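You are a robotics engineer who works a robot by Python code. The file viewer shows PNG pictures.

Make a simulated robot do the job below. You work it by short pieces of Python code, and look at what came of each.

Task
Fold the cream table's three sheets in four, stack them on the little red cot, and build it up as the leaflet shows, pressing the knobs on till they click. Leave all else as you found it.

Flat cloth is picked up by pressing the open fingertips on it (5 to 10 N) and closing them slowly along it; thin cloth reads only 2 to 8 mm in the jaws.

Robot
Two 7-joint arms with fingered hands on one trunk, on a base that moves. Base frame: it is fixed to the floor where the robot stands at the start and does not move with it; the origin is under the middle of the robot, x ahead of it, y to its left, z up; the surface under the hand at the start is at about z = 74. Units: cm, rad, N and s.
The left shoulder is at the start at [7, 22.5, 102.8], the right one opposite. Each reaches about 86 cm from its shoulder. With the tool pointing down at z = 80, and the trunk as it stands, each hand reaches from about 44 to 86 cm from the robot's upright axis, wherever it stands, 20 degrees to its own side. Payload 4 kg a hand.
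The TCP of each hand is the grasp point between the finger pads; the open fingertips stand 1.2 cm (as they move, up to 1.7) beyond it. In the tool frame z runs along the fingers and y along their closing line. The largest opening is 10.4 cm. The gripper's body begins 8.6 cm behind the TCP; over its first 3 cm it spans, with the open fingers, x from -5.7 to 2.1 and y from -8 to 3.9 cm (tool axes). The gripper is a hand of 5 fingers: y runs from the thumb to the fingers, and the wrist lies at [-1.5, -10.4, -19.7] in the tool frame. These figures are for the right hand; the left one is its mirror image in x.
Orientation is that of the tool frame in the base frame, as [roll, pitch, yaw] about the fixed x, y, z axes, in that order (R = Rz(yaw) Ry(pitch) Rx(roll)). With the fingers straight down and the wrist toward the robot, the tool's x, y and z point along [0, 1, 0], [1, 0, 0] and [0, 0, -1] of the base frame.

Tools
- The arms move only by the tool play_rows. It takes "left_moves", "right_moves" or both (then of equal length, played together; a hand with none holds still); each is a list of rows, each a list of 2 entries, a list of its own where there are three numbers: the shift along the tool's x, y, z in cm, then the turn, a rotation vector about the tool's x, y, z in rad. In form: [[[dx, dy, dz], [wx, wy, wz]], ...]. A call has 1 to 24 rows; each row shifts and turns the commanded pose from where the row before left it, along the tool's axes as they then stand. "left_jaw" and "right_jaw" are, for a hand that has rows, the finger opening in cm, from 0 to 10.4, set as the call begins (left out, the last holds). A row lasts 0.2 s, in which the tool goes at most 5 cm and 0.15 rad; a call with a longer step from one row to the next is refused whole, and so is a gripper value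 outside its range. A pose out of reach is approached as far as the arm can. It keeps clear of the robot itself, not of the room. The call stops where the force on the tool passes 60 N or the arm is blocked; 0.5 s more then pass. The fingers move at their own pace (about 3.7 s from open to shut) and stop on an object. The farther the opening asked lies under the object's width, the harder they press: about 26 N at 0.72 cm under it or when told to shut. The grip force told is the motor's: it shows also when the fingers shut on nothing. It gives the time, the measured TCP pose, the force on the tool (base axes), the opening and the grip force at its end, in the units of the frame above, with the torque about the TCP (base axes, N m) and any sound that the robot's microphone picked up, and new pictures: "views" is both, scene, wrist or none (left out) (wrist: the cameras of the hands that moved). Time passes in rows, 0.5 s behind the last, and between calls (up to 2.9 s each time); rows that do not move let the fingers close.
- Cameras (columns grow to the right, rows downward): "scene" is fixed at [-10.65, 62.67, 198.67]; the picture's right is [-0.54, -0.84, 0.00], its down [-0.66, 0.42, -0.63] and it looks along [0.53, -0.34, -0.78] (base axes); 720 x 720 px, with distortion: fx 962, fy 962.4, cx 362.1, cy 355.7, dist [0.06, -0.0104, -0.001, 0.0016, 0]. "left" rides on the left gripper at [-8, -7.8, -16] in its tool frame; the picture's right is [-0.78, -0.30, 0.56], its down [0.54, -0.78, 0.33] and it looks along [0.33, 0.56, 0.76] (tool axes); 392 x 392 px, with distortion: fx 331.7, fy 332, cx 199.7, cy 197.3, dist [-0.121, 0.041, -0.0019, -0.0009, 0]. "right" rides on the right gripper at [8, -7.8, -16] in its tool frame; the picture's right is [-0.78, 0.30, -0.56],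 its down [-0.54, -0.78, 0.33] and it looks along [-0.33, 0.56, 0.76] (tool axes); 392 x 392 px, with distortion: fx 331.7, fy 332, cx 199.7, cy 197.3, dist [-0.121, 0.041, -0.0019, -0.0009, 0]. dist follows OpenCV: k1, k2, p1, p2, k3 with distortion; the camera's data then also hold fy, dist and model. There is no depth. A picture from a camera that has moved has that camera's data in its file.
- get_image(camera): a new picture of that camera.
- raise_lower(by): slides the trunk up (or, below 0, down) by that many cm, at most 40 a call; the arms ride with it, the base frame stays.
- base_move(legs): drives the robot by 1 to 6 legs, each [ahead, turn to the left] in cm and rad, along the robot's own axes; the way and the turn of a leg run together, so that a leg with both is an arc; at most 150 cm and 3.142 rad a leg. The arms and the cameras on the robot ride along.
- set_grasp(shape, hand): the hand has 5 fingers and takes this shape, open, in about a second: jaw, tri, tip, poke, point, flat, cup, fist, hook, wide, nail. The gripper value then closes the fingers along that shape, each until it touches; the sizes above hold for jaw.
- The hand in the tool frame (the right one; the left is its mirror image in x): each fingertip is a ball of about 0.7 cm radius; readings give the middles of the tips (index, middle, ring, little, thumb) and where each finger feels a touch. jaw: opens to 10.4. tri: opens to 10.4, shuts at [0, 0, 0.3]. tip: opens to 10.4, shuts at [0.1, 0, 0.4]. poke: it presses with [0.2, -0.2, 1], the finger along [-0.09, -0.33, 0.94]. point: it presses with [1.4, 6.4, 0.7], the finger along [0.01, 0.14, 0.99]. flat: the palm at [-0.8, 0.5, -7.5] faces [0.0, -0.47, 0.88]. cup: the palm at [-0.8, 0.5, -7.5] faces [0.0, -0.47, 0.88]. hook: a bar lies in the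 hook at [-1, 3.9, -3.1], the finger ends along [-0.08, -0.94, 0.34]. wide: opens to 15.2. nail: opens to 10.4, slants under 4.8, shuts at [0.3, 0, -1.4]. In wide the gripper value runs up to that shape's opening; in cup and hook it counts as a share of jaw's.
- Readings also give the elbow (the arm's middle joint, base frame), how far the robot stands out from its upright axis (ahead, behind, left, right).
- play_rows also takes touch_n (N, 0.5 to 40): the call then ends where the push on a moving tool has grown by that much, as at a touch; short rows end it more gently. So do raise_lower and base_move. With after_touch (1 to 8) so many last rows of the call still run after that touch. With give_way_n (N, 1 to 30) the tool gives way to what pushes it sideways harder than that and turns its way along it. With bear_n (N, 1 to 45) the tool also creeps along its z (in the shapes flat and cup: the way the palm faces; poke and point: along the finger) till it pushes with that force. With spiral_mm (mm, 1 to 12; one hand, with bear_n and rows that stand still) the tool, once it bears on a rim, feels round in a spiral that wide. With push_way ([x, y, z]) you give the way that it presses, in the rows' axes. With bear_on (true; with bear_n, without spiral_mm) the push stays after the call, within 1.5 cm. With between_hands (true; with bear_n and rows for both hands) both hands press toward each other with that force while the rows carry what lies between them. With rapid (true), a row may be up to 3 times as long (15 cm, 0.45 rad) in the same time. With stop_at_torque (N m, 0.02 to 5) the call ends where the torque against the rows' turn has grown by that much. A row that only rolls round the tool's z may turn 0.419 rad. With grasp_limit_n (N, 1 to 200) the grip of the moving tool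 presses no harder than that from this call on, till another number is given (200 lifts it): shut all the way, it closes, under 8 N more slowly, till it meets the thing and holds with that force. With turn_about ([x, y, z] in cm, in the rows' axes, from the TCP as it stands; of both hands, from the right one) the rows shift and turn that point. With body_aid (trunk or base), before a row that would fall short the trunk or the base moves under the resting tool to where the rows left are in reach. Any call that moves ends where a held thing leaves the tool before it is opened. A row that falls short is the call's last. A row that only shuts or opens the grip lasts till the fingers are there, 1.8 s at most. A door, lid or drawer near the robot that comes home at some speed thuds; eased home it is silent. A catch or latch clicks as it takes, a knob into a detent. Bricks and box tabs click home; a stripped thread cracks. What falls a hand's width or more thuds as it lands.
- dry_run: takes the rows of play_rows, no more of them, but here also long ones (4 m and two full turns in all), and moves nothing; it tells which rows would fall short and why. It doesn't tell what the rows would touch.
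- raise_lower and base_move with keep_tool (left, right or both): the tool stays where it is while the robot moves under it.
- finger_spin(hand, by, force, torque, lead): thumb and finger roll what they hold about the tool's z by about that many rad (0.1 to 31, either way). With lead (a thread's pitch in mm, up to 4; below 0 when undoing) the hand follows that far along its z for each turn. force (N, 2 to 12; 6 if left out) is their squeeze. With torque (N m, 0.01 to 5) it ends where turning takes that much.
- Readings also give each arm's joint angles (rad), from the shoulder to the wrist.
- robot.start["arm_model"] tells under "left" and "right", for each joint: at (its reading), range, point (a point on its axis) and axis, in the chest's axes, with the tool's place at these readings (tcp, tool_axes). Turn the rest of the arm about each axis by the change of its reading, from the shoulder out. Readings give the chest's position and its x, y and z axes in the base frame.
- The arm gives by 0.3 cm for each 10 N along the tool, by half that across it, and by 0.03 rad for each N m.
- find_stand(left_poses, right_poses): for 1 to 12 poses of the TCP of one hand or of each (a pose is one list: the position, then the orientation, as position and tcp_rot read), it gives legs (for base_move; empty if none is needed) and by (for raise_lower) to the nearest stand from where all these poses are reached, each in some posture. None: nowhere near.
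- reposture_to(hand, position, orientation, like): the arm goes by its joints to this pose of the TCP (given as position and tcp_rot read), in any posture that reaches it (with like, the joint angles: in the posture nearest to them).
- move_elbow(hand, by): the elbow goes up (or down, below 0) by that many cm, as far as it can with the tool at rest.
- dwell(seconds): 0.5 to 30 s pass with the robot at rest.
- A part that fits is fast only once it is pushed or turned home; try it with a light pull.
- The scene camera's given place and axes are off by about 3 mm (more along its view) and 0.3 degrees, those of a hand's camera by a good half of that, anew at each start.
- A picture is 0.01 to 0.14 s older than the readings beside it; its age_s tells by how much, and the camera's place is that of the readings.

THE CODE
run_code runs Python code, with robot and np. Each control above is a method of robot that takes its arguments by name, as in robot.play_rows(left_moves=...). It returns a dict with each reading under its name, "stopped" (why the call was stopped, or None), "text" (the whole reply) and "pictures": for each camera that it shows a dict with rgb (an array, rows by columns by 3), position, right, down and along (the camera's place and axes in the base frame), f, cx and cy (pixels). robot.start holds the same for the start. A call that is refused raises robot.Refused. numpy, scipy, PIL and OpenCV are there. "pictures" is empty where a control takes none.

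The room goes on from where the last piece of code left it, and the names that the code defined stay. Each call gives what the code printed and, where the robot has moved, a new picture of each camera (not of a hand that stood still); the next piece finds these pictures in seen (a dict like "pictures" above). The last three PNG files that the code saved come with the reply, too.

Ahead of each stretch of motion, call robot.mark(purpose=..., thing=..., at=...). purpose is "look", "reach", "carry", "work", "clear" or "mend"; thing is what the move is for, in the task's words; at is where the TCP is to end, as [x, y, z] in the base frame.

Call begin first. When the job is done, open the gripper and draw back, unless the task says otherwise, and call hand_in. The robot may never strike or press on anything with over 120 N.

Request:
begin()

```text
The code runs in /workdir/runs/start0.
t: 0.0
left_position: [32.82, 40.68, 94.11]
left_tcp_rot: [-3.142, 0.002, 1.571]
left_contact_force: [0.0, 0.0, 0.0]
left_ft_torque: [0.0, 0.0, 0.0]
left_width: 10.36
left_grip_force: 0.0
left_shape: jaw
left_fingertips: [[-0.64, 5.82, 0.37], [1.16, 5.92, 0.38], [2.87, 6.02, -0.02], [4.38, 5.67, -1.92], [-0.05, -5.92, 0.25]]
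left_joint angles: [-0.353, 1.157, 1.127, 2.389, 1.485, -1.791, 0.447]
left_elbow: [3.8, 53.5, 91.6]
right_position: [50.62, 5.16, 104.19]
right_tcp_rot: [-3.14, 0.0, 1.571]
right_contact_force: [0.0, 0.0, 0.0]
right_ft_torque: [0.0, 0.0, 0.0]
right_width: 10.36
right_grip_force: 0.0
right_shape: jaw
right_fingertips: [[0.59, 5.76, 0.26], [-1.14, 5.9, 0.41], [-2.83, 5.92, 0.0], [-4.31, 5.7, -1.86], [0.05, -5.94, 0.15]]
right_joint angles: [1.965, 0.171, -1.363, 1.611, -1.815, 1.738, -1.749]
right_elbow: [37.2, -26.2, 115.8]
trunk travel left (down, up): [-52.3, 41.7]
robot x, y, heading: [0.06, -0.0, 0.001]
stands out: [58.0, 27.0, 60.0, 32.0]
chest position: [0.02, 0.02, 102.77]
chest axes: [[1.0, 0.0, -0.0001], [0.0, 1.0, -0.0002], [0.0001, 0.0002, 1.0]]
at 0 s; pictures: scene, right, left
```

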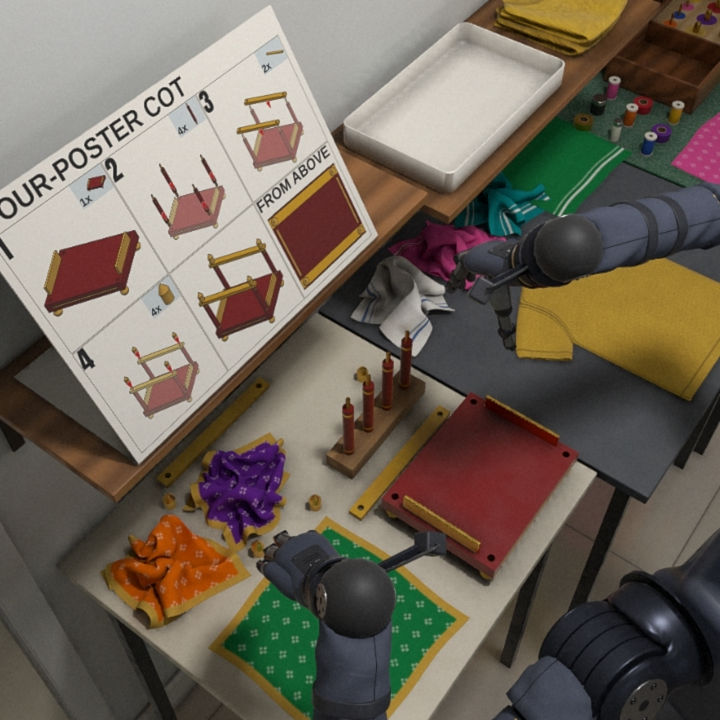

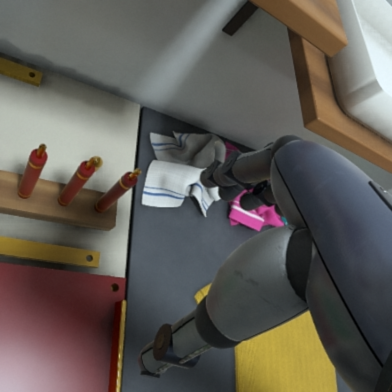

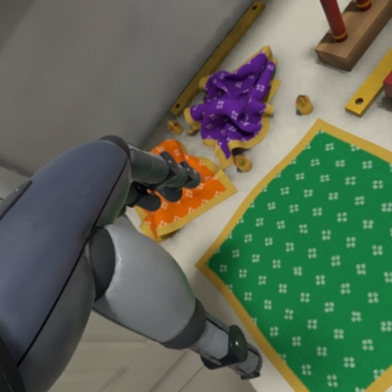

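```python
import numpy as np, cv2
from PIL import Image
print(robot.start.keys())
P=robot.start['pictures']
for k,v in P.items():
    print(k,{a:(b if a!='rgb' else b.shape) for a,b in v.items()})
sc=P['scene']['rgb']
Image.fromarray(sc).save('s0.png')
def crop(img,x0,y0,x1,y1,s,name):
    im=Image.fromarray(img[y0:y1,x0:x1]).resize((int((x1-x0)*s),int((y1-y0)*s)),Image.LANCZOS); im.save(name)
crop(sc,0,0,400,480,2.6,'a.png')
crop(sc,60,300,620,720,2.4,'b.png')
print(robot.start['arm_model'])
print(robot.start['text'])
```

```text
dict_keys(['stopped', 'text', 't', 'left_position', 'left_tcp_rot', 'left_contact_force', 'left_ft_torque', 'left_width', 'left_grip_force', 'left_shape', 'left_fingertips', 'left_joint angles', 'left_elbow', 'right_position', 'right_tcp_rot', 'right_contact_force', 'right_ft_torque', 'right_width', 'right_grip_force', 'right_shape', 'right_fingertips', 'right_joint angles', 'right_elbow', 'trunk travel left (down, up)', 'robot x, y, heading', 'stands out', 'chest position', 'chest axes', 'pictures', 'arm_model'])
scene {'position': array([-10.65,  62.67, 198.67]), 'right': array([-0.5365, -0.8439,  0.    ]), 'down': array([-0.6562,  0.4172, -0.6288]), 'along': array([ 0.5306, -0.3373, -0.7776]), 'f': 962.0, 'cx': 362.1, 'cy': 355.7, 'fy': 962.4, 'dist': array([ 0.06  , -0.0104, -0.001 ,  0.0016,  0.    ]), 'model': 'radial', 'age_s': 0.089, 'rgb': (720, 720, 3)}
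right {'position': array([ 42.98,  13.21, 120.14]), 'right': array([ 0.2966, -0.7765,  0.556 ]), 'down': array([-0.7768, -0.5348, -0.3325]), 'along': array([ 0.5555, -0.3333, -0.7618]), 'f': 331.7, 'cx': 199.7, 'cy': 197.3, 'fy': 332.0, 'dist': array([-0.121 ,  0.041 , -0.0019, -0.0009,  0.    ]), 'model': 'radial', 'age_s': 0.087, 'rgb': (392, 392, 3)}
left {'position': array([ 25.06,  32.68, 110.18]), 'right': array([-0.2955, -0.7764, -0.5567]), 'down': array([-0.7763,  0.5349, -0.3337]), 'along': array([ 0.5569,  0.3335, -0.7607]), 'f': 331.7, 'cx': 199.7, 'cy': 197.3, 'fy': 332.0, 'dist': array([-0.121 ,  0.041 , -0.0019, -0.0009,  0.    ]), 'model': 'radial', 'age_s': 0.095, 'rgb': (392, 392, 3)}
{'left': {'at': [-0.35186, 1.15768, 1.12696, 2.38918, 1.4844, -1.79018, 0.4468], 'range': [[-1.15192, 2.96706], [-0.40143, 2.56563], [-2.56563, 2.56563], [0.03491, 2.51327], [-2.86234, 2.86234], [-2.00713, 2.00713], [-3.00197, 3.00197]], 'point': [[6.99, 15.48, 0.01], [6.99, 22.48, 0.01], [5.62, 31.55, -3.72], [3.8, 53.43, -11.16], [10.28, 51.04, -3.77], [22.32, 42.16, 11.08], [25.64, 42.16, 6.7]], 'axis': [[0.0, -1.0, -0.0002], [0.9388, 0.0001, -0.3445], [0.1383, -0.916, 0.3767], [0.7123, -0.1723, -0.6804], [-0.5712, 0.421, -0.7046], [-0.3449, -0.9021, -0.2595], [-0.6027, 0.0009, 0.798]], 'slides': [False, False, False, False, False, False, False], 'tcp': [32.79, 40.64, -8.63], 'tool_axes': [[0.0001, 1.0, -0.001], [1.0, -0.0001, 0.0011], [0.0011, -0.001, -1.0]]}, 'right': {'at': [1.96472, 0.17122, -1.36345, 1.61129, -1.81479, 1.73905, -1.74847], 'range': [[-1.15192, 2.96706], [-0.40143, 2.56563], [-2.56563, 2.56563], [0.03491, 2.51327], [-2.86234, 2.86234], [-2.00713, 2.00713], [-3.00197, 3.00197]], 'point': [[6.99, -15.52, 0.0], [6.99, -22.52, 0.0], [15.99, -24.21, 3.75],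 [37.16, -26.21, 12.99], [39.36, -16.85, 16.14], [40.16, 3.6, 21.17], [43.47, 3.61, 16.78]], 'axis': [[0.0, -1.0, -0.0002], [0.3839, 0.0002, -0.9234], [0.9099, -0.1704, 0.3783], [-0.4081, -0.2031, 0.8901], [0.038, 0.9703, 0.2388], [-0.7866, 0.1764, -0.5917], [0.6012, 0.0006, -0.7991]], 'slides': [False, False, False, False, False, False, False], 'tcp': [50.59, 5.11, 1.44], 'tool_axes': [[-0.0006, 1.0, 0.0002], [1.0, 0.0006, -0.0008], [-0.0008, 0.0002, -1.0]]}}
t: 0.0
left_position: [32.82, 40.68, 94.11]
left_tcp_rot: [-3.142, 0.002, 1.571]
left_contact_force: [0.0, 0.0, 0.0]
left_ft_torque: [0.0, 0.0, 0.0]
left_width: 10.36
left_grip_force: 0.0
left_shape: jaw
left_fingertips: [[-0.64, 5.82, 0.37], [1.16, 5.92, 0.38], [2.87, 6.02, -0.02], [4.38, 5.67, -1.92], [-0.05, -5.92, 0.25]]
left_joint angles: [-0.353, 1.157, 1.127, 2.389, 1.485, -1.791, 0.447]
left_elbow: [3.8, 53.5, 91.6]
right_position: [50.62, 5.16, 104.19]
right_tcp_rot: [-3.14, 0.0, 1.571]
right_contact_force: [0.0, 0.0, 0.0]
right_ft_torque: [0.0, 0.0, 0.0]
right_width: 10.36
right_grip_force: 0.0
right_shape: jaw
right_fingertips: [[0.59, 5.76, 0.26], [-1.14, 5.9, 0.41], [-2.83, 5.92, 0.0], [-4.31, 5.7, -1.86], [0.05, -5.94, 0.15]]
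right_joint angles: [1.965, 0.171, -1.363, 1.611, -1.815, 1.738, -1.749]
right_elbow: [37.2, -26.2, 115.8]
trunk travel left (down, up): [-52.3, 41.7]
robot x, y, heading: [0.06, -0.0, 0.001]
stands out: [58.0, 27.0, 60.0, 32.0]
chest position: [0.02, 0.02, 102.77]
chest axes: [[1.0, 0.0, -0.0001], [0.0, 1.0, -0.0002], [0.0001, 0.0002, 1.0]]
at 0 s; pictures: s0.png, a.png, b.png
```

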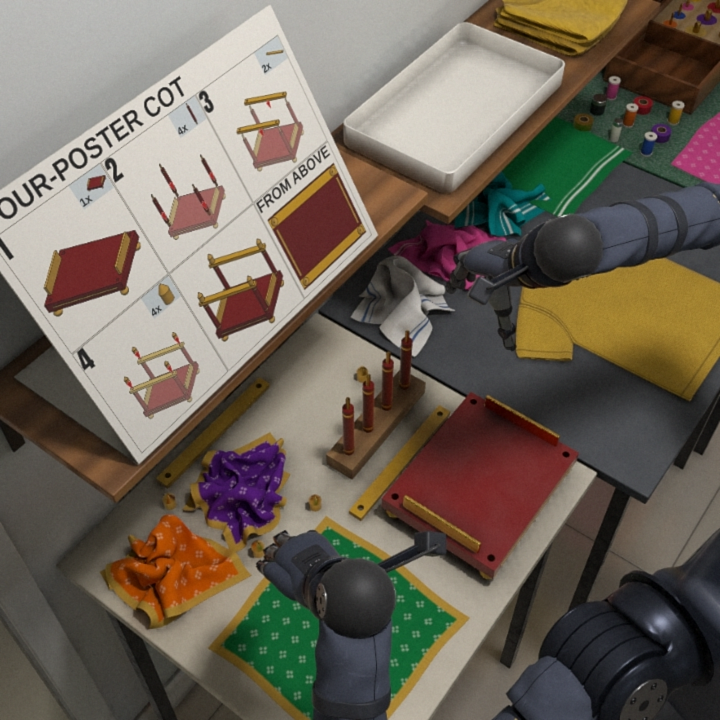

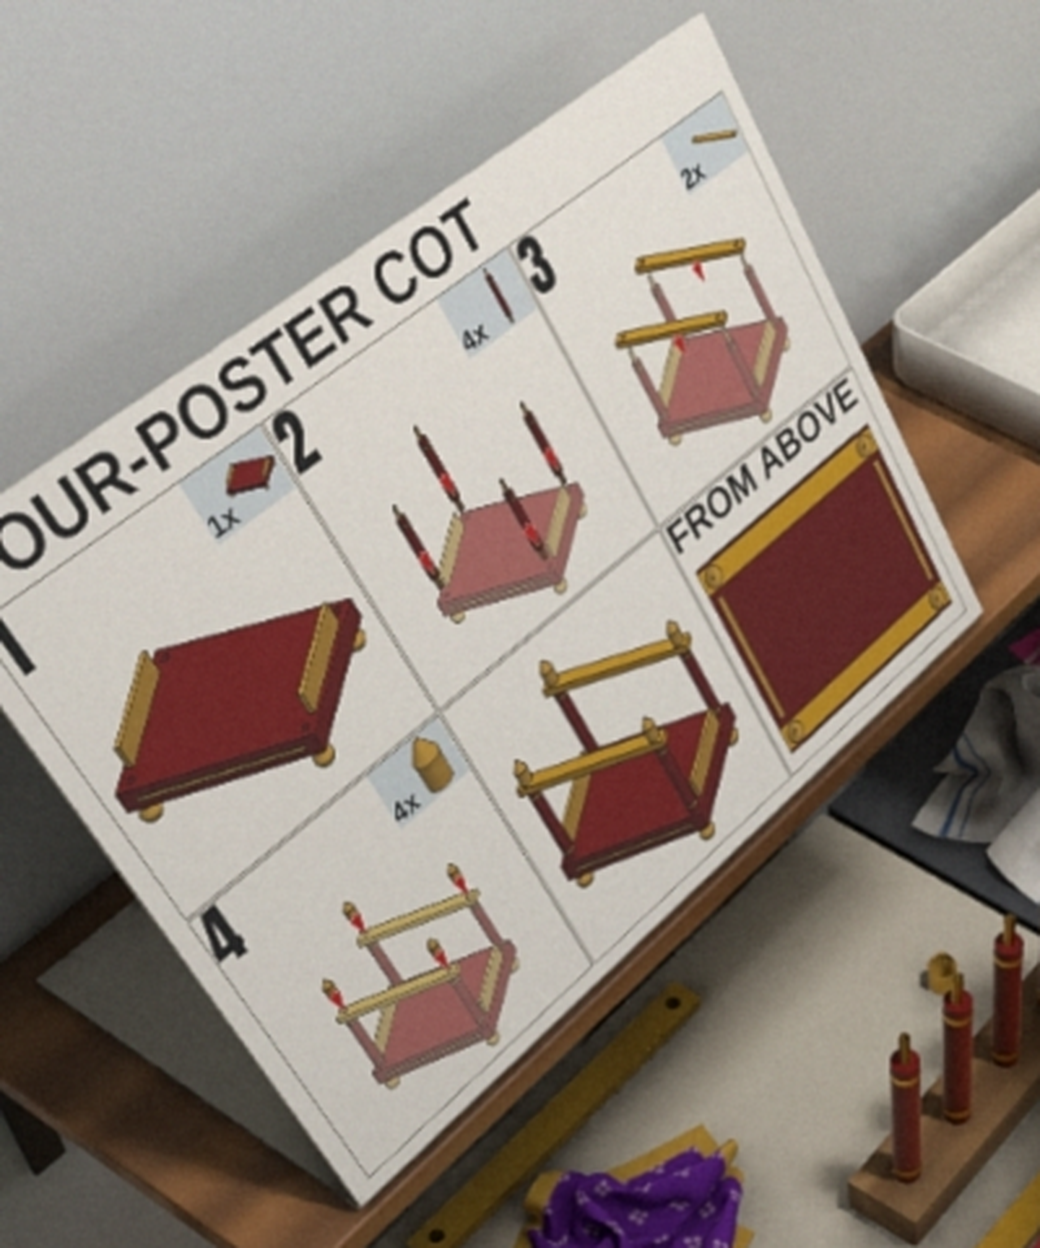

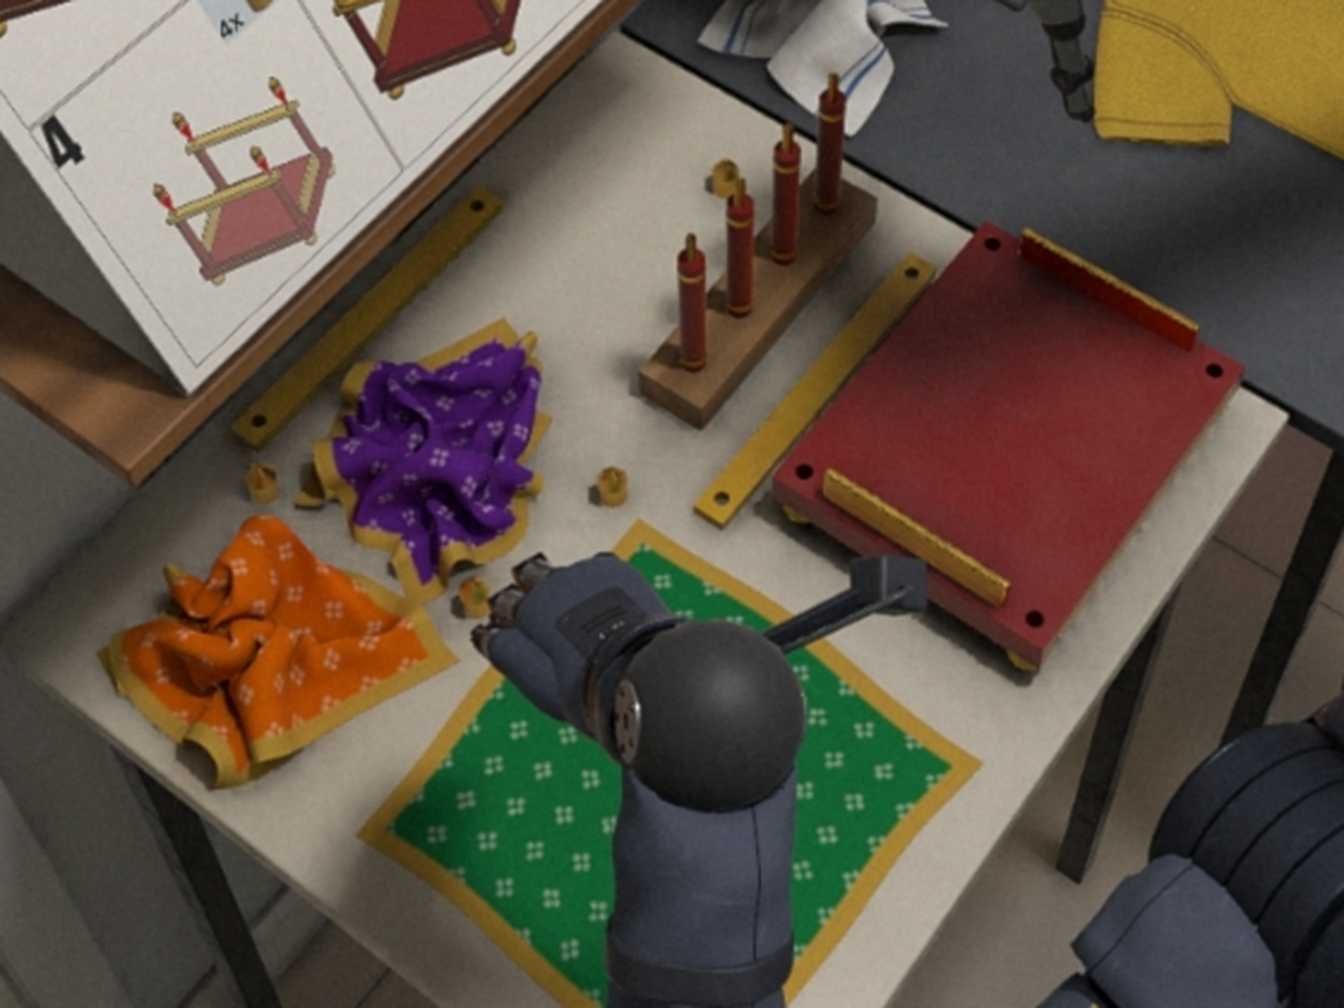

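```python
from scipy.spatial.transform import Rotation as Rot
def camK(c): return np.array([[c['f'],0,c['cx']],[0,c.get('fy',c['f']),c['cy']],[0,0,1.]])
def camR(c): return np.array([c['right'],c['down'],c['along']],float)
def proj(c,X):
    X=np.asarray(X,float).reshape(-1,3)
    p=(X-c['position'])@camR(c).T
    x=p[:,0]/p[:,2];y=p[:,1]/p[:,2]
    k1,k2,p1,p2,k3=c['dist'];r2=x*x+y*y
    d=1+k1*r2+k2*r2**2+k3*r2**3
    xd=x*d+2*p1*x*y+p2*(r2+2*x*x);yd=y*d+p1*(r2+2*y*y)+2*p2*x*y
    uv=np.c_[c['f']*xd+c['cx'],c.get('fy',c['f'])*yd+c['cy']]
    uv[(p[:,2]<=0)|(r2>1.6)]=-1e4
    return uv
def ray(c,uv):
    n=cv2.undistortPoints(np.array(uv,float).reshape(-1,1,2),camK(c),np.array(c['dist'],float)).reshape(-1,2)
    d=np.c_[n,np.ones(len(n))]@camR(c)
    return d/np.linalg.norm(d,axis=1,keepdims=True)
def bp(c,uv,z):
    d=ray(c,uv); t=(z-c['position'][2])/d[:,2]
    return c['position']+d*t[:,None]
def tri(pairs):
    A=np.zeros((3,3));b=np.zeros(3);ds=[]
    for c,uv in pairs:
        d=ray(c,uv)[0];M=np.eye(3)-np.outer(d,d);A+=M;b+=M@c['position'];ds.append((M,c['position']))
    X=np.linalg.solve(A,b)
    return X,[round(float(np.linalg.norm(M@(X-p))),2) for M,p in ds]
def ortho(c,x0,x1,y0,y1,z,s=12,name=None,grid=5,pts=None):
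    # up = +x, left = +y
    H=int((x1-x0)*s);W=int((y1-y0)*s)
    xs=x1-(np.arange(H)+.5)/s;ys=y1-(np.arange(W)+.5)/s
    X,Y=np.meshgrid(xs,ys,indexing='ij')
    uv=proj(c,np.c_[X.ravel(),Y.ravel(),np.full(X.size,z)]).astype(np.float32)
    im=cv2.remap(c['rgb'],uv[:,0].reshape(H,W),uv[:,1].reshape(H,W),cv2.INTER_CUBIC)
    if grid:
        ov=im.copy()
        for x in np.arange(np.ceil(x0/grid)*grid,x1+.01,grid):
            r=int(round((x1-x)*s));cv2.line(ov,(0,r),(W,r),(0,255,255),1)
        for y in np.arange(np.ceil(y0/grid)*grid,y1+.01,grid):
            r=int(round((y1-y)*s));cv2.line(ov,(r,0),(r,H),(0,255,255),1)
        im=cv2.addWeighted(im,.75,ov,.25,0)
        for x in np.arange(np.ceil(x0/grid)*grid,x1+.01,grid):
            cv2.putText(im,'%g'%x,(2,int((x1-x)*s)-2),0,.45,(0,255,255),1,cv2.LINE_AA)
        for y in np.arange(np.ceil(y0/grid)*grid,y1+.01,grid):
            cv2.putText(im,'%g'%y,(int((y1-y)*s)+2,12),0,.45,(0,255,255),1,cv2.LINE_AA)
    if pts is not None:
        for p in pts: cv2.drawMarker(im,(int((y1-p[1])*s),int((x1-p[0])*s)),(255,0,255),cv2.MARKER_CROSS,10,1)
    if name: Image.fromarray(im).save(name)
    return im
P0=P
ortho(P['scene'],15,90,-10,75,74,14,'a.png')
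ortho(P['left'],15,90,-10,75,74,14,'b.png')
ortho(P['right'],15,90,-10,75,74,14,'c.png')
```

```text
at 0 s; pictures: a.png, b.png, c.png
```

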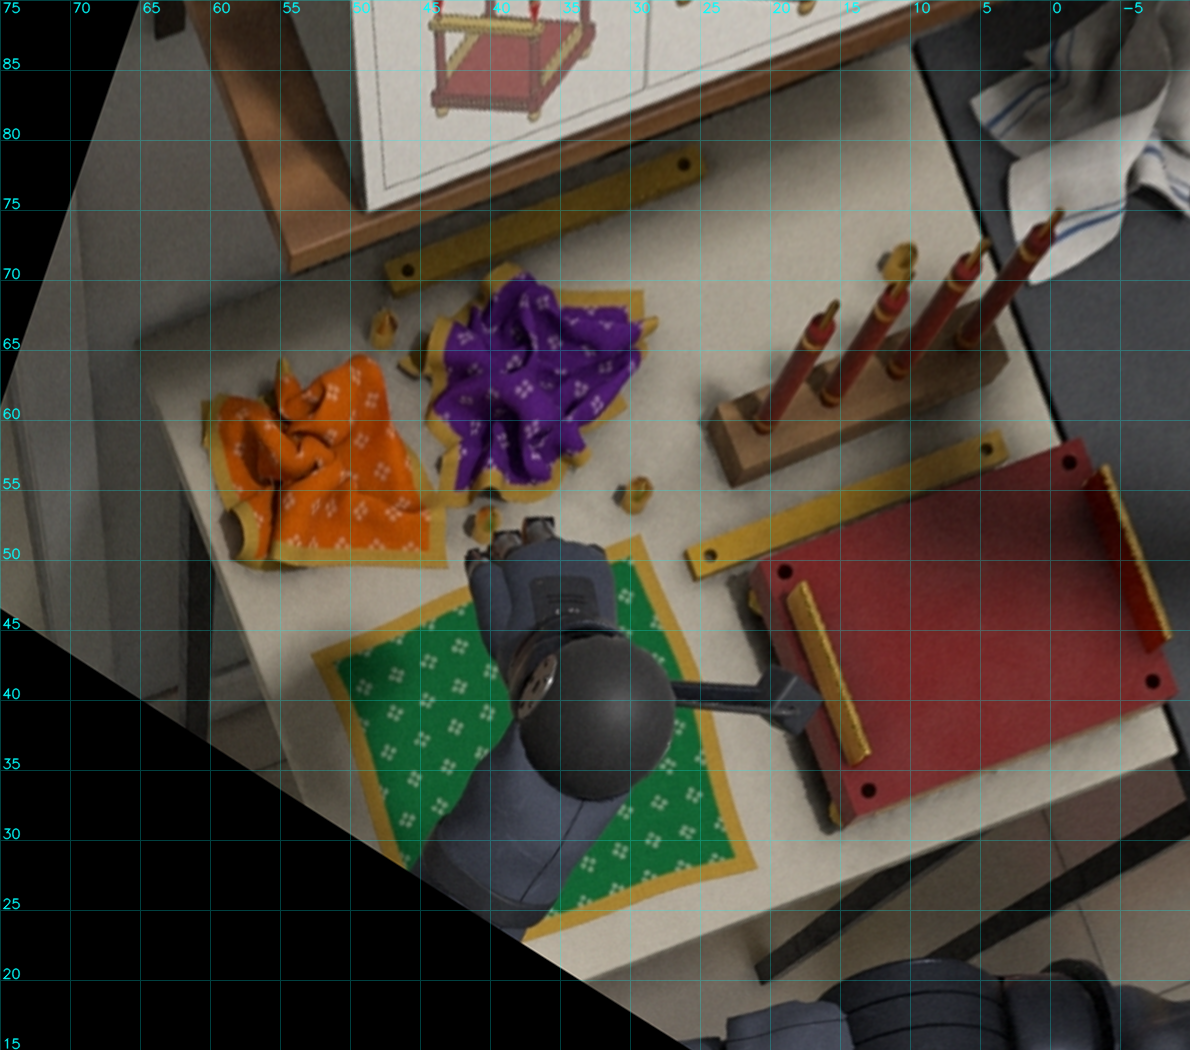

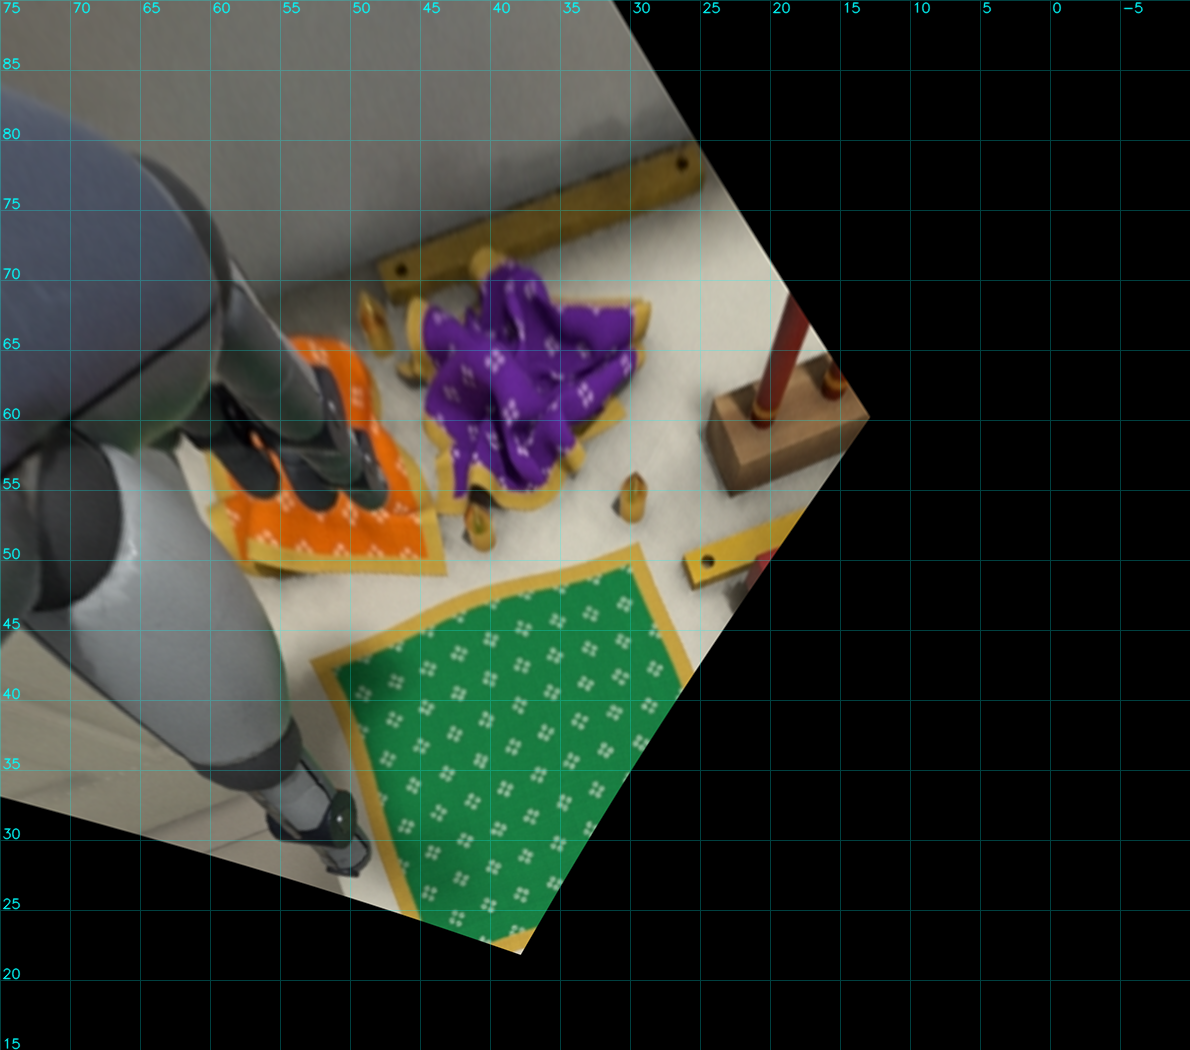

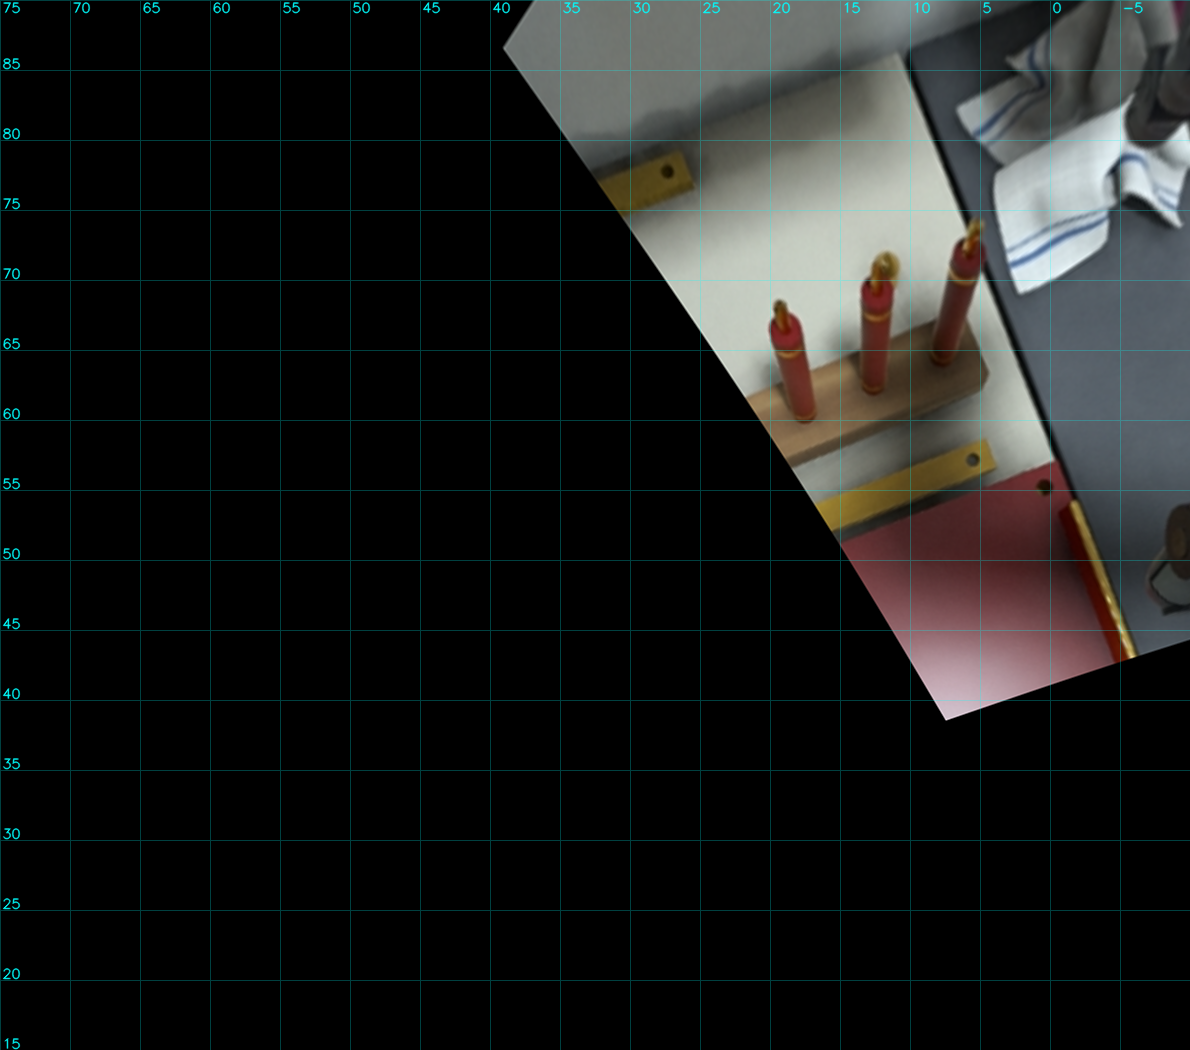

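```python
def zoom(c,x0,y0,x1,y1,s,name=None,step=None,pts=None):
    img=c['rgb'] if isinstance(c,dict) else c
    W=int((x1-x0)*s);H=int((y1-y0)*s)
    M=np.array([[1/s,0,x0+.5/s-.5],[0,1/s,y0+.5/s-.5]])
    im=cv2.warpAffine(img,M,(W,H),flags=cv2.INTER_CUBIC|cv2.WARP_INVERSE_MAP)
    if step is None: step=10 if s>=5 else (20 if s>=2.5 else 50)
    for x in range(int(np.ceil(x0/step)*step),int(x1),step):
        X=int((x-x0+.5)*s);cv2.line(im,(X,0),(X,8),(0,255,255),1);cv2.putText(im,str(x),(X-10,20),0,.38,(0,255,255),1,cv2.LINE_AA)
    for y in range(int(np.ceil(y0/step)*step),int(y1),step):
        Y=int((y-y0+.5)*s);cv2.line(im,(0,Y),(8,Y),(0,255,255),1);cv2.putText(im,str(y),(10,Y+4),0,.38,(0,255,255),1,cv2.LINE_AA)
    if pts is not None:
        for p in np.array(pts).reshape(-1,2):
            cv2.drawMarker(im,(int((p[0]-x0+.5)*s),int((p[1]-y0+.5)*s)),(255,0,255),cv2.MARKER_CROSS,9,1)
    if name: Image.fromarray(im).save(name)
    return im
zoom(P['right'],0,0,392,392,3,'a.png')
zoom(P['left'],100,0,392,292,4,'b.png')
zoom(P['scene'],290,160,610,600,3,'c.png')
```

```text
at 0 s; pictures: a.png, b.png, c.png
```

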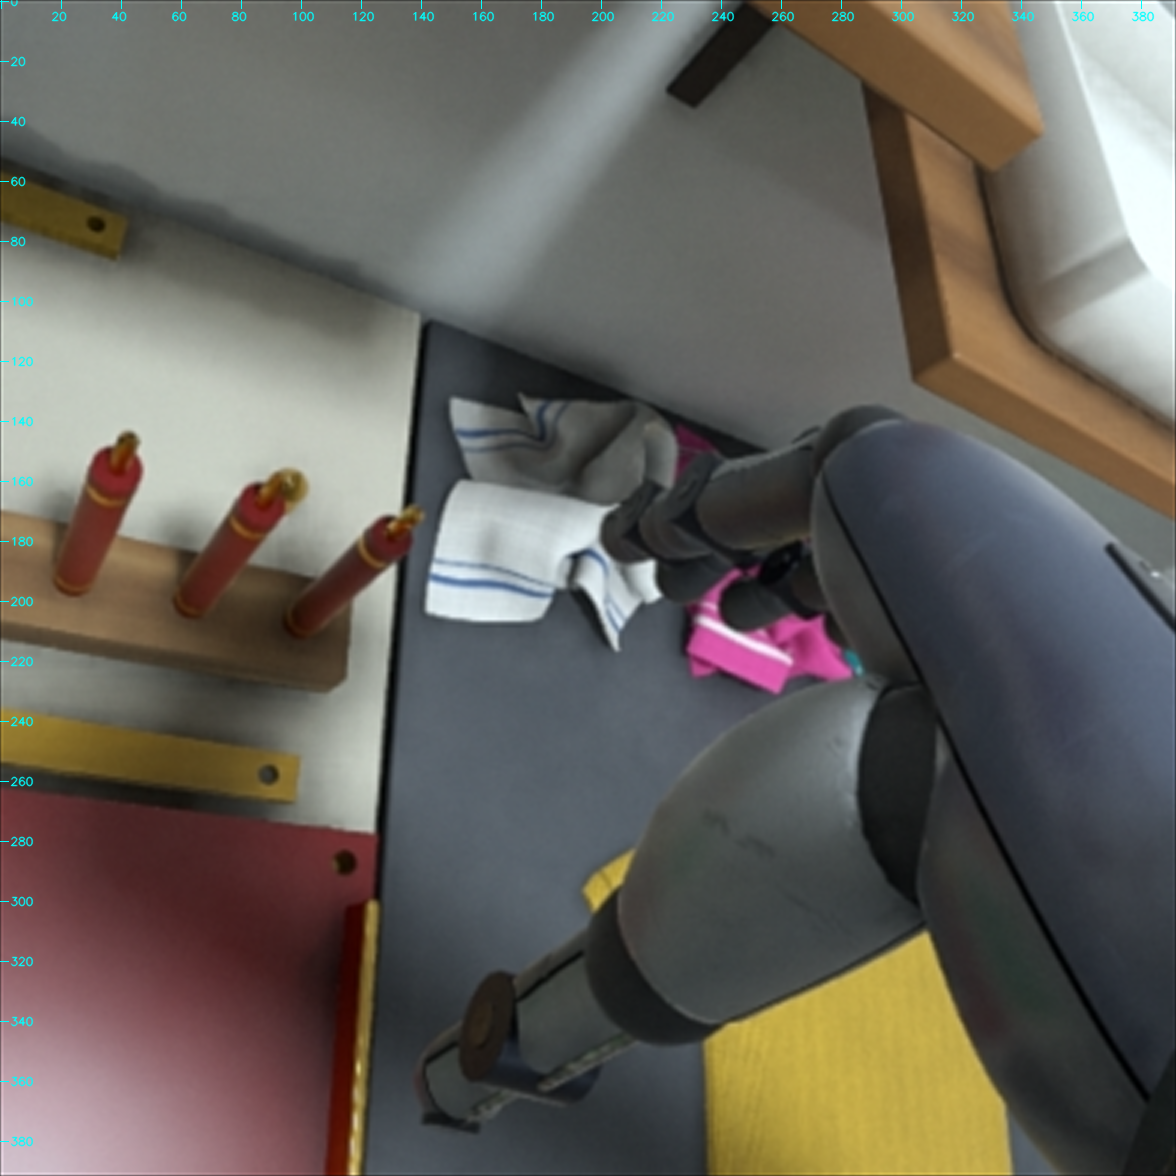

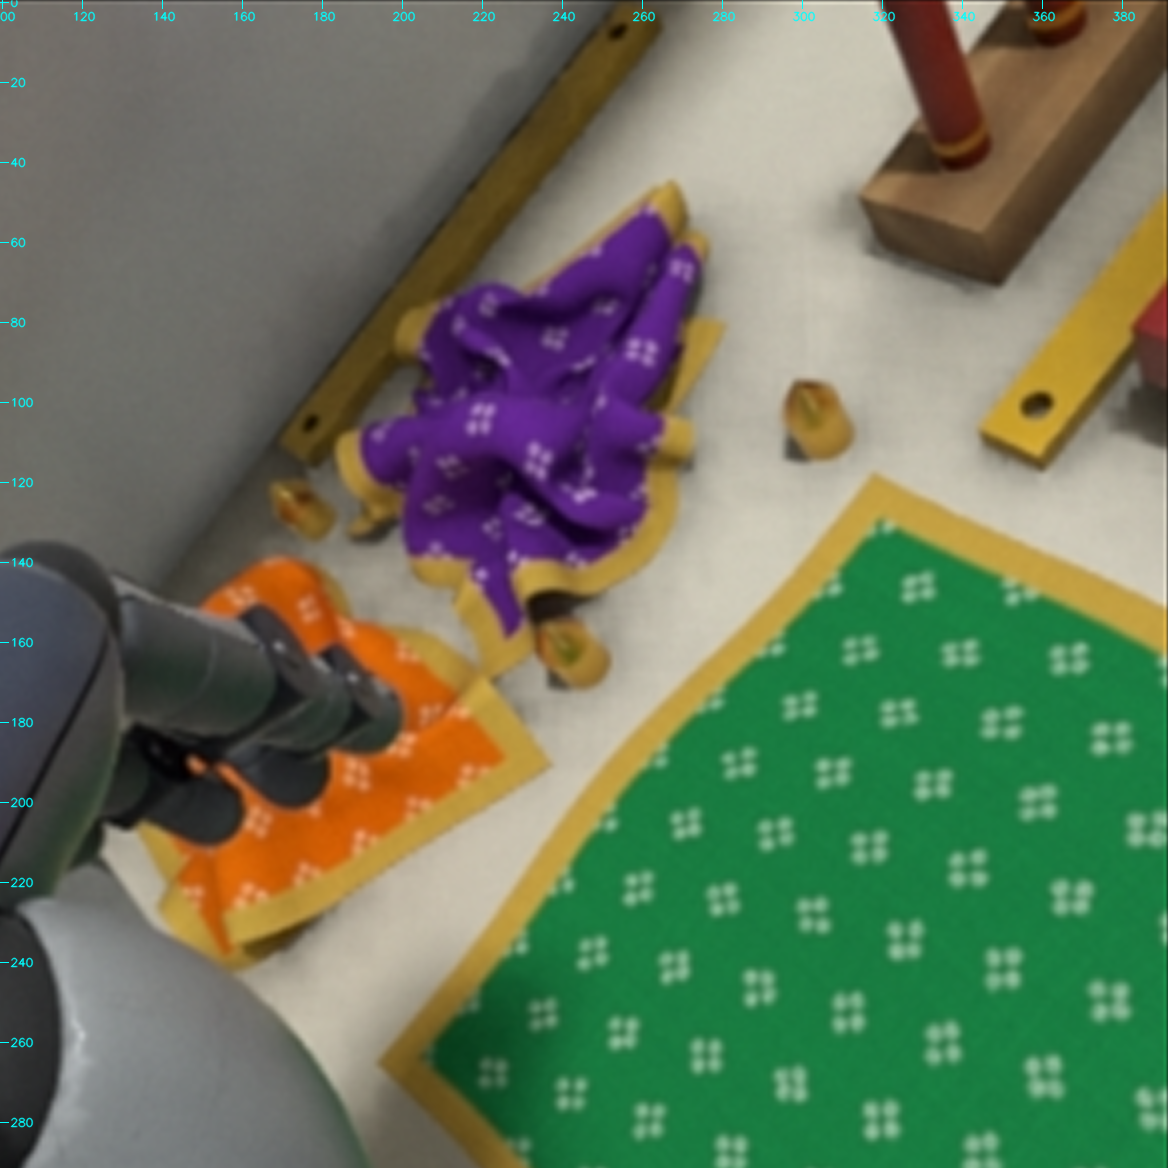

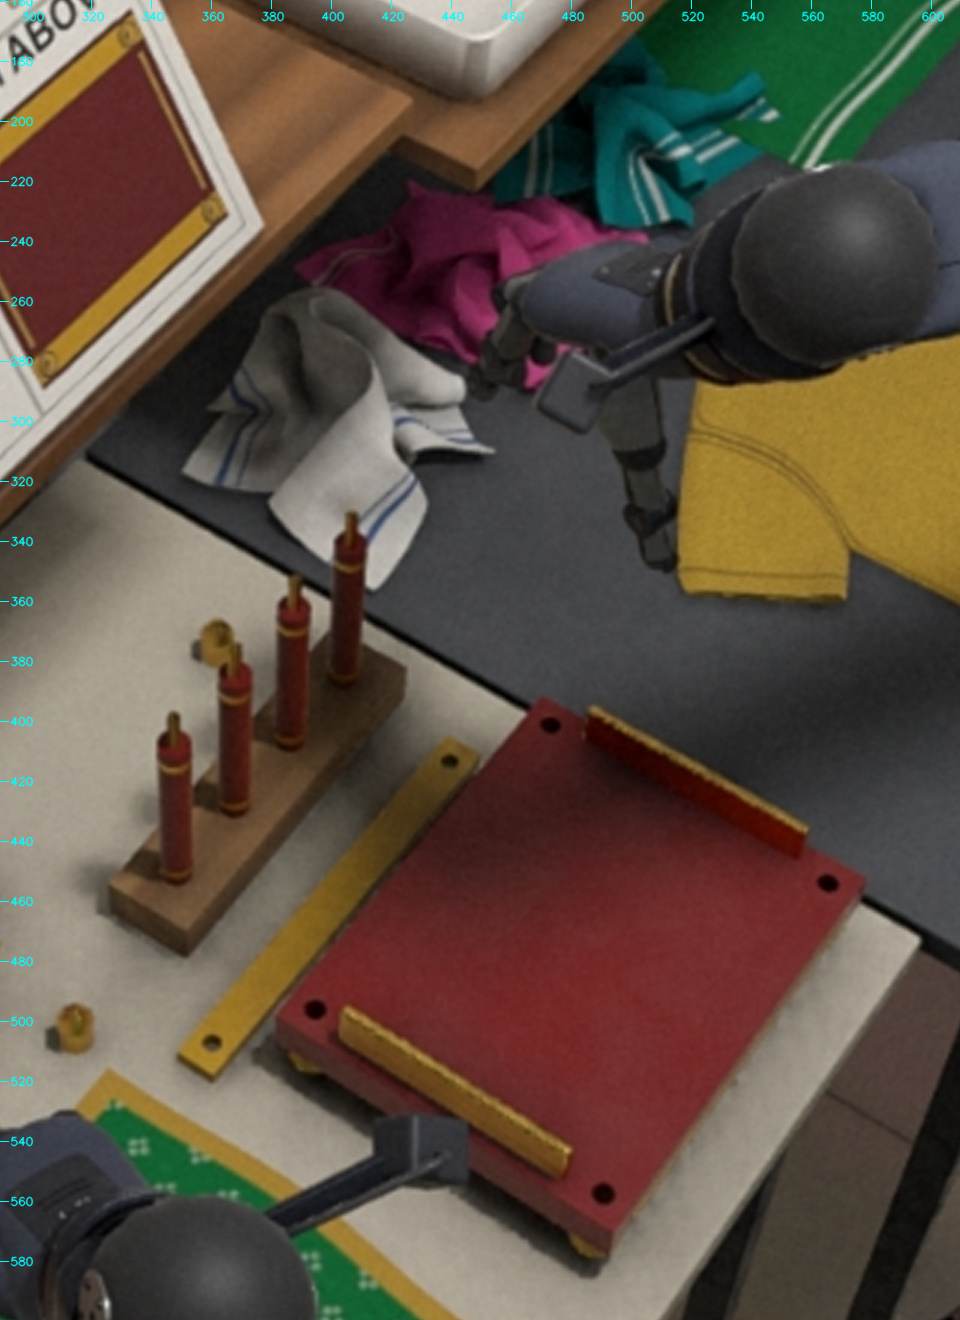

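```python
S,L,Rr=P['scene'],P['left'],P['right']
TH=0.361
RT=Rot.from_euler('z',TH).as_matrix()
def toT(p): return np.asarray(p,float)@RT
def toB(p): return np.asarray(p,float)@RT.T
np.set_printoptions(precision=2,suppress=True,linewidth=160)
for n,pr in dict(
 shelf1=[(S,(427,192.5)),(Rr,(347.3,43.5))],
 shelf2=[(S,(447.5,217)),(Rr,(317,118))],
 holeFR=[(S,(472.8,401)),(Rr,(114.3,286.7))],
 rail1R=[(S,(439.5,413)),(Rr,(89,257.7))],
 rail1L=[(S,(360.2,507)),(L,(358.5,100.5))],
 post4=[(S,(406.5,331)),(Rr,(138,170.5))],
 post3=[(S,(387.5,352)),(Rr,(93,159.5))],
 post2=[(S,(367.5,375)),(Rr,(42,145.5))],
 gA=[(S,(325.7,515.7)),(L,(317.7,117.5))],
 gB=[(S,(209.3,646.5)),(L,(193.5,265))],
 standc=[(S,(351,469.5)),(L,(347,57))],
 tabc=[(S,(316.5,313)),(Rr,(139.5,104))],
 board=[(S,(487,395.5)),(Rr,(123.5,300))],
 ).items():
    X,e=tri(pr);print(n,X,toT(X),e)
print('shelf left',toT(bp(S,[(117,497)],tri([(S,(427,192.5)),(Rr,(347.3,43.5))])[0][2])))
print('table',toT(bp(S,[(596,473),(316.5,313),(430,720),(59,566),(250,715)],74)))
print('holes',toT(bp(S,[(472.8,401),(565.3,454),(490.5,557.3),(394.5,496)],77.3)))
```

```text
shelf1 [ 67.04   3.23 112.52] [ 63.86 -20.65 112.52] [0.16, 0.16]
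shelf2 [ 66.41  -0.2  106.96] [ 62.06 -23.64 106.96] [0.1, 0.1]
holeFR [53.31  2.27 80.94] [ 50.68 -16.71  80.94] [0.1, 0.1]
rail1R [56.11  6.07 77.35] [ 54.64 -14.14  77.35] [0.01, 0.01]
rail1L [50.78 24.05 72.92] [56.    4.56 72.92] [0.14, 0.14]
post4 [62.64  8.22 91.38] [ 61.51 -14.43  91.38] [0.29, 0.29]
post3 [60.89 12.65 91.22] [61.43 -9.68 91.22] [0.33, 0.33]
post2 [59.19 17.19 90.94] [61.45 -4.82 90.94] [0.25, 0.25]
gA [52.16 29.18 73.05] [59.1   8.88 73.05] [0.17, 0.17]
gB [42.82 52.62 74.57] [58.65 34.1  74.57] [0.2, 0.2]
standc [56.48 21.93 74.17] [60.59  0.57 74.17] [0.07, 0.07]
tabc [85.28 10.88 75.39] [ 83.62 -19.95  75.39] [0.24, 0.24]
board [51.79  1.17 83.26] [ 48.86 -17.19  83.26] [0.21, 0.21]
shelf left [[ 62.91  36.67 112.52]]
table [[ 30.74 -21.2   74.  ]
 [ 84.65 -21.11  74.  ]
 [ 30.15  24.13  74.  ]
 [ 83.97  37.84  74.  ]
 [ 48.81  37.37  74.  ]]
holes [[ 51.78 -19.21  77.3 ]
 [ 35.46 -19.21  77.3 ]
 [ 35.35   1.92  77.3 ]
 [ 51.61   1.99  77.3 ]]
at 0 s; pictures: none, as the robot has not moved
```

```python
from scipy.optimize import least_squares
from scipy.spatial.transform import Slerp
from scipy.interpolate import PchipInterpolator
AM=robot.start['arm_model']
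ST=dict(robot.start)
def upd(r):
    for k,v in r.items():
        if k not in('pictures',): ST[k]=v
    return r
R0=np.array([[0,1,0],[1,0,0],[0,0,-1.]]).T
def ori(yaw=0,pitch=0,roll=0):
    # table-frame orientation; deg. yaw about up; pitch>0: fingers point ahead (to tool +y side); roll>0: fingers point to the left
    return Rot.from_euler('z',yaw,degrees=True).as_matrix()@Rot.from_euler('y',-pitch,degrees=True).as_matrix()@Rot.from_euler('x',roll,degrees=True).as_matrix()@R0
def pose(h):
    return toT(ST[h+'_position']), RT.T@Rot.from_euler('xyz',ST[h+'_tcp_rot']).as_matrix()
def bpose(p,R): return list(map(float,toB(p)))+list(map(float,Rot.from_matrix(RT@R).as_euler('xyz')))
def fk(h,q):
    m=AM[h];R=np.eye(3);t=np.zeros(3);pts=[]
    for i in range(7):
        a=np.array(m['axis'][i]);p=np.array(m['point'][i]);pts.append(R@p+t)
        Ri=Rot.from_rotvec(a/np.linalg.norm(a)*(q[i]-m['at'][i])).as_matrix()
        t=t+R@(p-Ri@p);R=R@Ri
    return R@np.array(m['tcp'])+t,R@np.array(m['tool_axes']).T,np.array(pts)
def ik(h,p,R,stand,q0=None,w=0.02):
    # stand=(u,v,heading rel. table,chest z)
    Rc=Rot.from_euler('z',stand[2]).as_matrix();pc=Rc.T@(np.array(p)-[stand[0],stand[1],stand[3]]);Rr_=Rc.T@R
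    rg=np.array(AM[h]['range']);q0=np.array(ST[h+'_joint angles'] if q0 is None else q0)
    def f(q):
        a,b,_=fk(h,q);return np.r_[a-pc,20*Rot.from_matrix(b.T@Rr_).as_rotvec(),w*(q-q0)]
    s=least_squares(f,np.clip(q0,rg[:,0]+.06,rg[:,1]-.06),bounds=(rg[:,0]+.05,rg[:,1]-.05))
    e=f(s.x);pts=fk(h,s.x)[2]@Rc.T+[stand[0],stand[1],stand[3]]
    return s.x,np.linalg.norm(e[:6]),pts
for stand in [(-10,16,0,102.8),(-8,16,0,112)]:
  print(stand)
  for h,p,R in [('left',(57,32,75),ori()),('left',(36,32,75),ori(0,25)),('left',(36,32,75),ori()),('left',(40,32,75),ori(-90)),('left',(40,11,76),ori(-90,-20)),('left',(40,32,75),ori(90)),('left',(40,11,76),ori(90,20)),('left',(68,28,75),ori()),
     ('right',(57,11,75),ori()),('right',(36,11,75),ori(0,25)),('right',(36,11,75),ori()),('right',(40,32,75),ori(90)),('right',(40,11,76),ori(90,20)),('right',(40,-10,80),ori(90,20)),('right',(68,11,75),ori())]:
    q,e,pts=ik(h,p,R,stand);print(h,p,round(e,2),q,'elbow',pts[3])
print(robot.find_stand(left_poses=[bpose((57,32,75),ori()),bpose((36,32,75),ori(0,25)),bpose((68,28,75),ori())],right_poses=[bpose((57,11,75),ori()),bpose((36,11,75),ori(0,25)),bpose((40,32,75),ori(90)),bpose((40,11,76),ori(90,20)),bpose((40,-10,80),ori(90,20))]))
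```

```text
(-10, 16, 0, 102.8)
left (57, 32, 75) 6.56 [-1.1   2.52  0.68  1.71  1.02 -0.51  1.49] elbow [ 22.2   56.78 113.86]
left (36, 32, 75) 0.0 [-0.08  0.28 -0.35  2.43 -0.23 -1.27  0.46] elbow [-3.63 46.82 70.83]
left (36, 32, 75) 0.0 [-1.1   2.47  0.71  2.29  0.72 -1.02  1.94] elbow [ 21.5   57.89 113.54]
left (40, 32, 75) 0.0 [ 0.61  0.38 -0.25  1.69  1.19 -1.86 -0.95] elbow [16.15 50.22 78.56]
left (40, 11, 76) 13.93 [-1.1   2.52  0.93  2.03  1.86 -0.44 -0.37] elbow [ 22.22  56.51 114.27]
left (40, 32, 75) 0.0 [ 1.56  0.41 -1.8   1.69  1.35 -1.96  2.84] elbow [ 28.01  49.89 101.97]
left (40, 11, 76) 25.26 [-1.1   2.52  1.07  2.14  1.53 -1.29  2.9 ] elbow [ 22.19  56.39 114.52]
left (68, 28, 75) 15.24 [-1.1   2.52  0.71  1.59  1.02 -0.38  1.47] elbow [ 22.21  56.75 113.89]
right (57, 11, 75) 0.0 [ 1.48  0.33 -1.68  1.34 -2.23  1.12 -1.94] elbow [ 28.68 -15.4   99.7 ]
right (36, 11, 75) 0.0 [ 1.72  0.26 -2.28  2.29 -2.81  1.67 -0.81] elbow [ 29.12 -13.38 106.41]
right (36, 11, 75) 0.0 [ 1.48  0.52 -1.76  2.16 -2.41  1.51 -1.41] elbow [ 26.45 -21.16  99.61]
right (40, 32, 75) 4.46 [ 1.84 -0.   -2.18  1.57 -1.57  0.3  -2.95] elbow [ 29.13  -4.74 110.33]
right (40, 11, 76) 0.0 [ 1.91  0.54 -2.48  1.66 -2.81 -0.57 -2.03] elbow [ 24.78 -22.46 110.94]
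right (40, -10, 80) 6.76 [ 1.81  0.89 -2.52  1.27 -2.81 -1.26 -2.17] elbow [ 18.42 -31.45 106.27]
right (68, 11, 75) 0.0 [ 1.44 -0.03 -1.57  0.47 -2.01  0.91 -2.49] elbow [29.63 -3.56 98.46]
(-8, 16, 0, 112)
left (57, 32, 75) 0.0 [ 0.58  0.16 -0.35  1.44  0.13 -1.32  0.33] elbow [18.4  42.96 85.63]
left (36, 32, 75) 0.0 [-0.37  0.05 -0.21  2.27 -0.28 -0.83  0.26] elbow [-11.23  39.58  80.59]
left (36, 32, 75) 0.0 [ 0.05  0.35 -0.41  2.22  0.04 -1.54  0.53] elbow [ 2.48 49.   80.87]
left (40, 32, 75) 0.0 [ 0.42  0.39 -0.27  1.66  1.12 -1.7  -1.1 ] elbow [13.23 50.52 84.71]
left (40, 11, 76) 17.48 [-1.1   2.52  0.75  2.1   1.68 -0.27 -0.27] elbow [ 24.22  56.7  123.16]
left (40, 32, 75) 0.0 [ 1.27  0.41 -1.72  1.65  1.09 -1.96  2.85] elbow [ 28.53  49.92 102.55]
left (40, 11, 76) 3.43 [ 1.41 -0.35 -2.06  0.98  1.45 -1.96  2.89] elbow [ 28.82  25.46 106.19]
left (68, 28, 75) 0.0 [ 0.97 -0.06 -0.3   0.67  0.05 -1.    0.27] elbow [27.2  36.09 94.94]
right (57, 11, 75) 0.0 [ 1.34  0.32 -1.76  1.32 -2.38  1.01 -1.81] elbow [ 30.02 -14.96 104.35]
right (36, 11, 75) 0.79 [ 1.61  0.01 -2.52  2.13 -2.81  1.68 -0.53] elbow [ 32.03  -5.72 111.72]
right (36, 11, 75) 0.0 [ 1.3   0.49 -1.9   2.09 -2.66  1.45 -1.31] elbow [ 27.81 -20.23 103.41]
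right (40, 32, 75) 3.18 [ 1.73 -0.13 -2.38  1.47 -1.57  0.1  -2.95] elbow [ 31.34  -0.88 115.74]
right (40, 11, 76) 0.0 [ 1.66  0.55 -2.42  1.6  -2.8  -0.5  -2.21] elbow [ 27.88 -22.54 113.12]
right (40, -10, 80) 5.17 [ 1.65  0.91 -2.52  1.33 -2.81 -1.09 -2.36] elbow [ 20.14 -31.92 112.02]
right (68, 11, 75) 0.0 [ 1.3  -0.03 -1.65  0.48 -2.08  0.77 -2.38] elbow [ 30.7   -3.65 103.1 ]
{'stopped': None, 'text': 'legs: [[0.0, -1.571], [-15.0, 0.0], [0.0, 1.571]]\nby: 10.0', 'legs': [[0.0, -1.571], [-15.0, 0.0], [0.0, 1.571]], 'by': 10.0, 'pictures': {}}
at 0 s; pictures: scene
```

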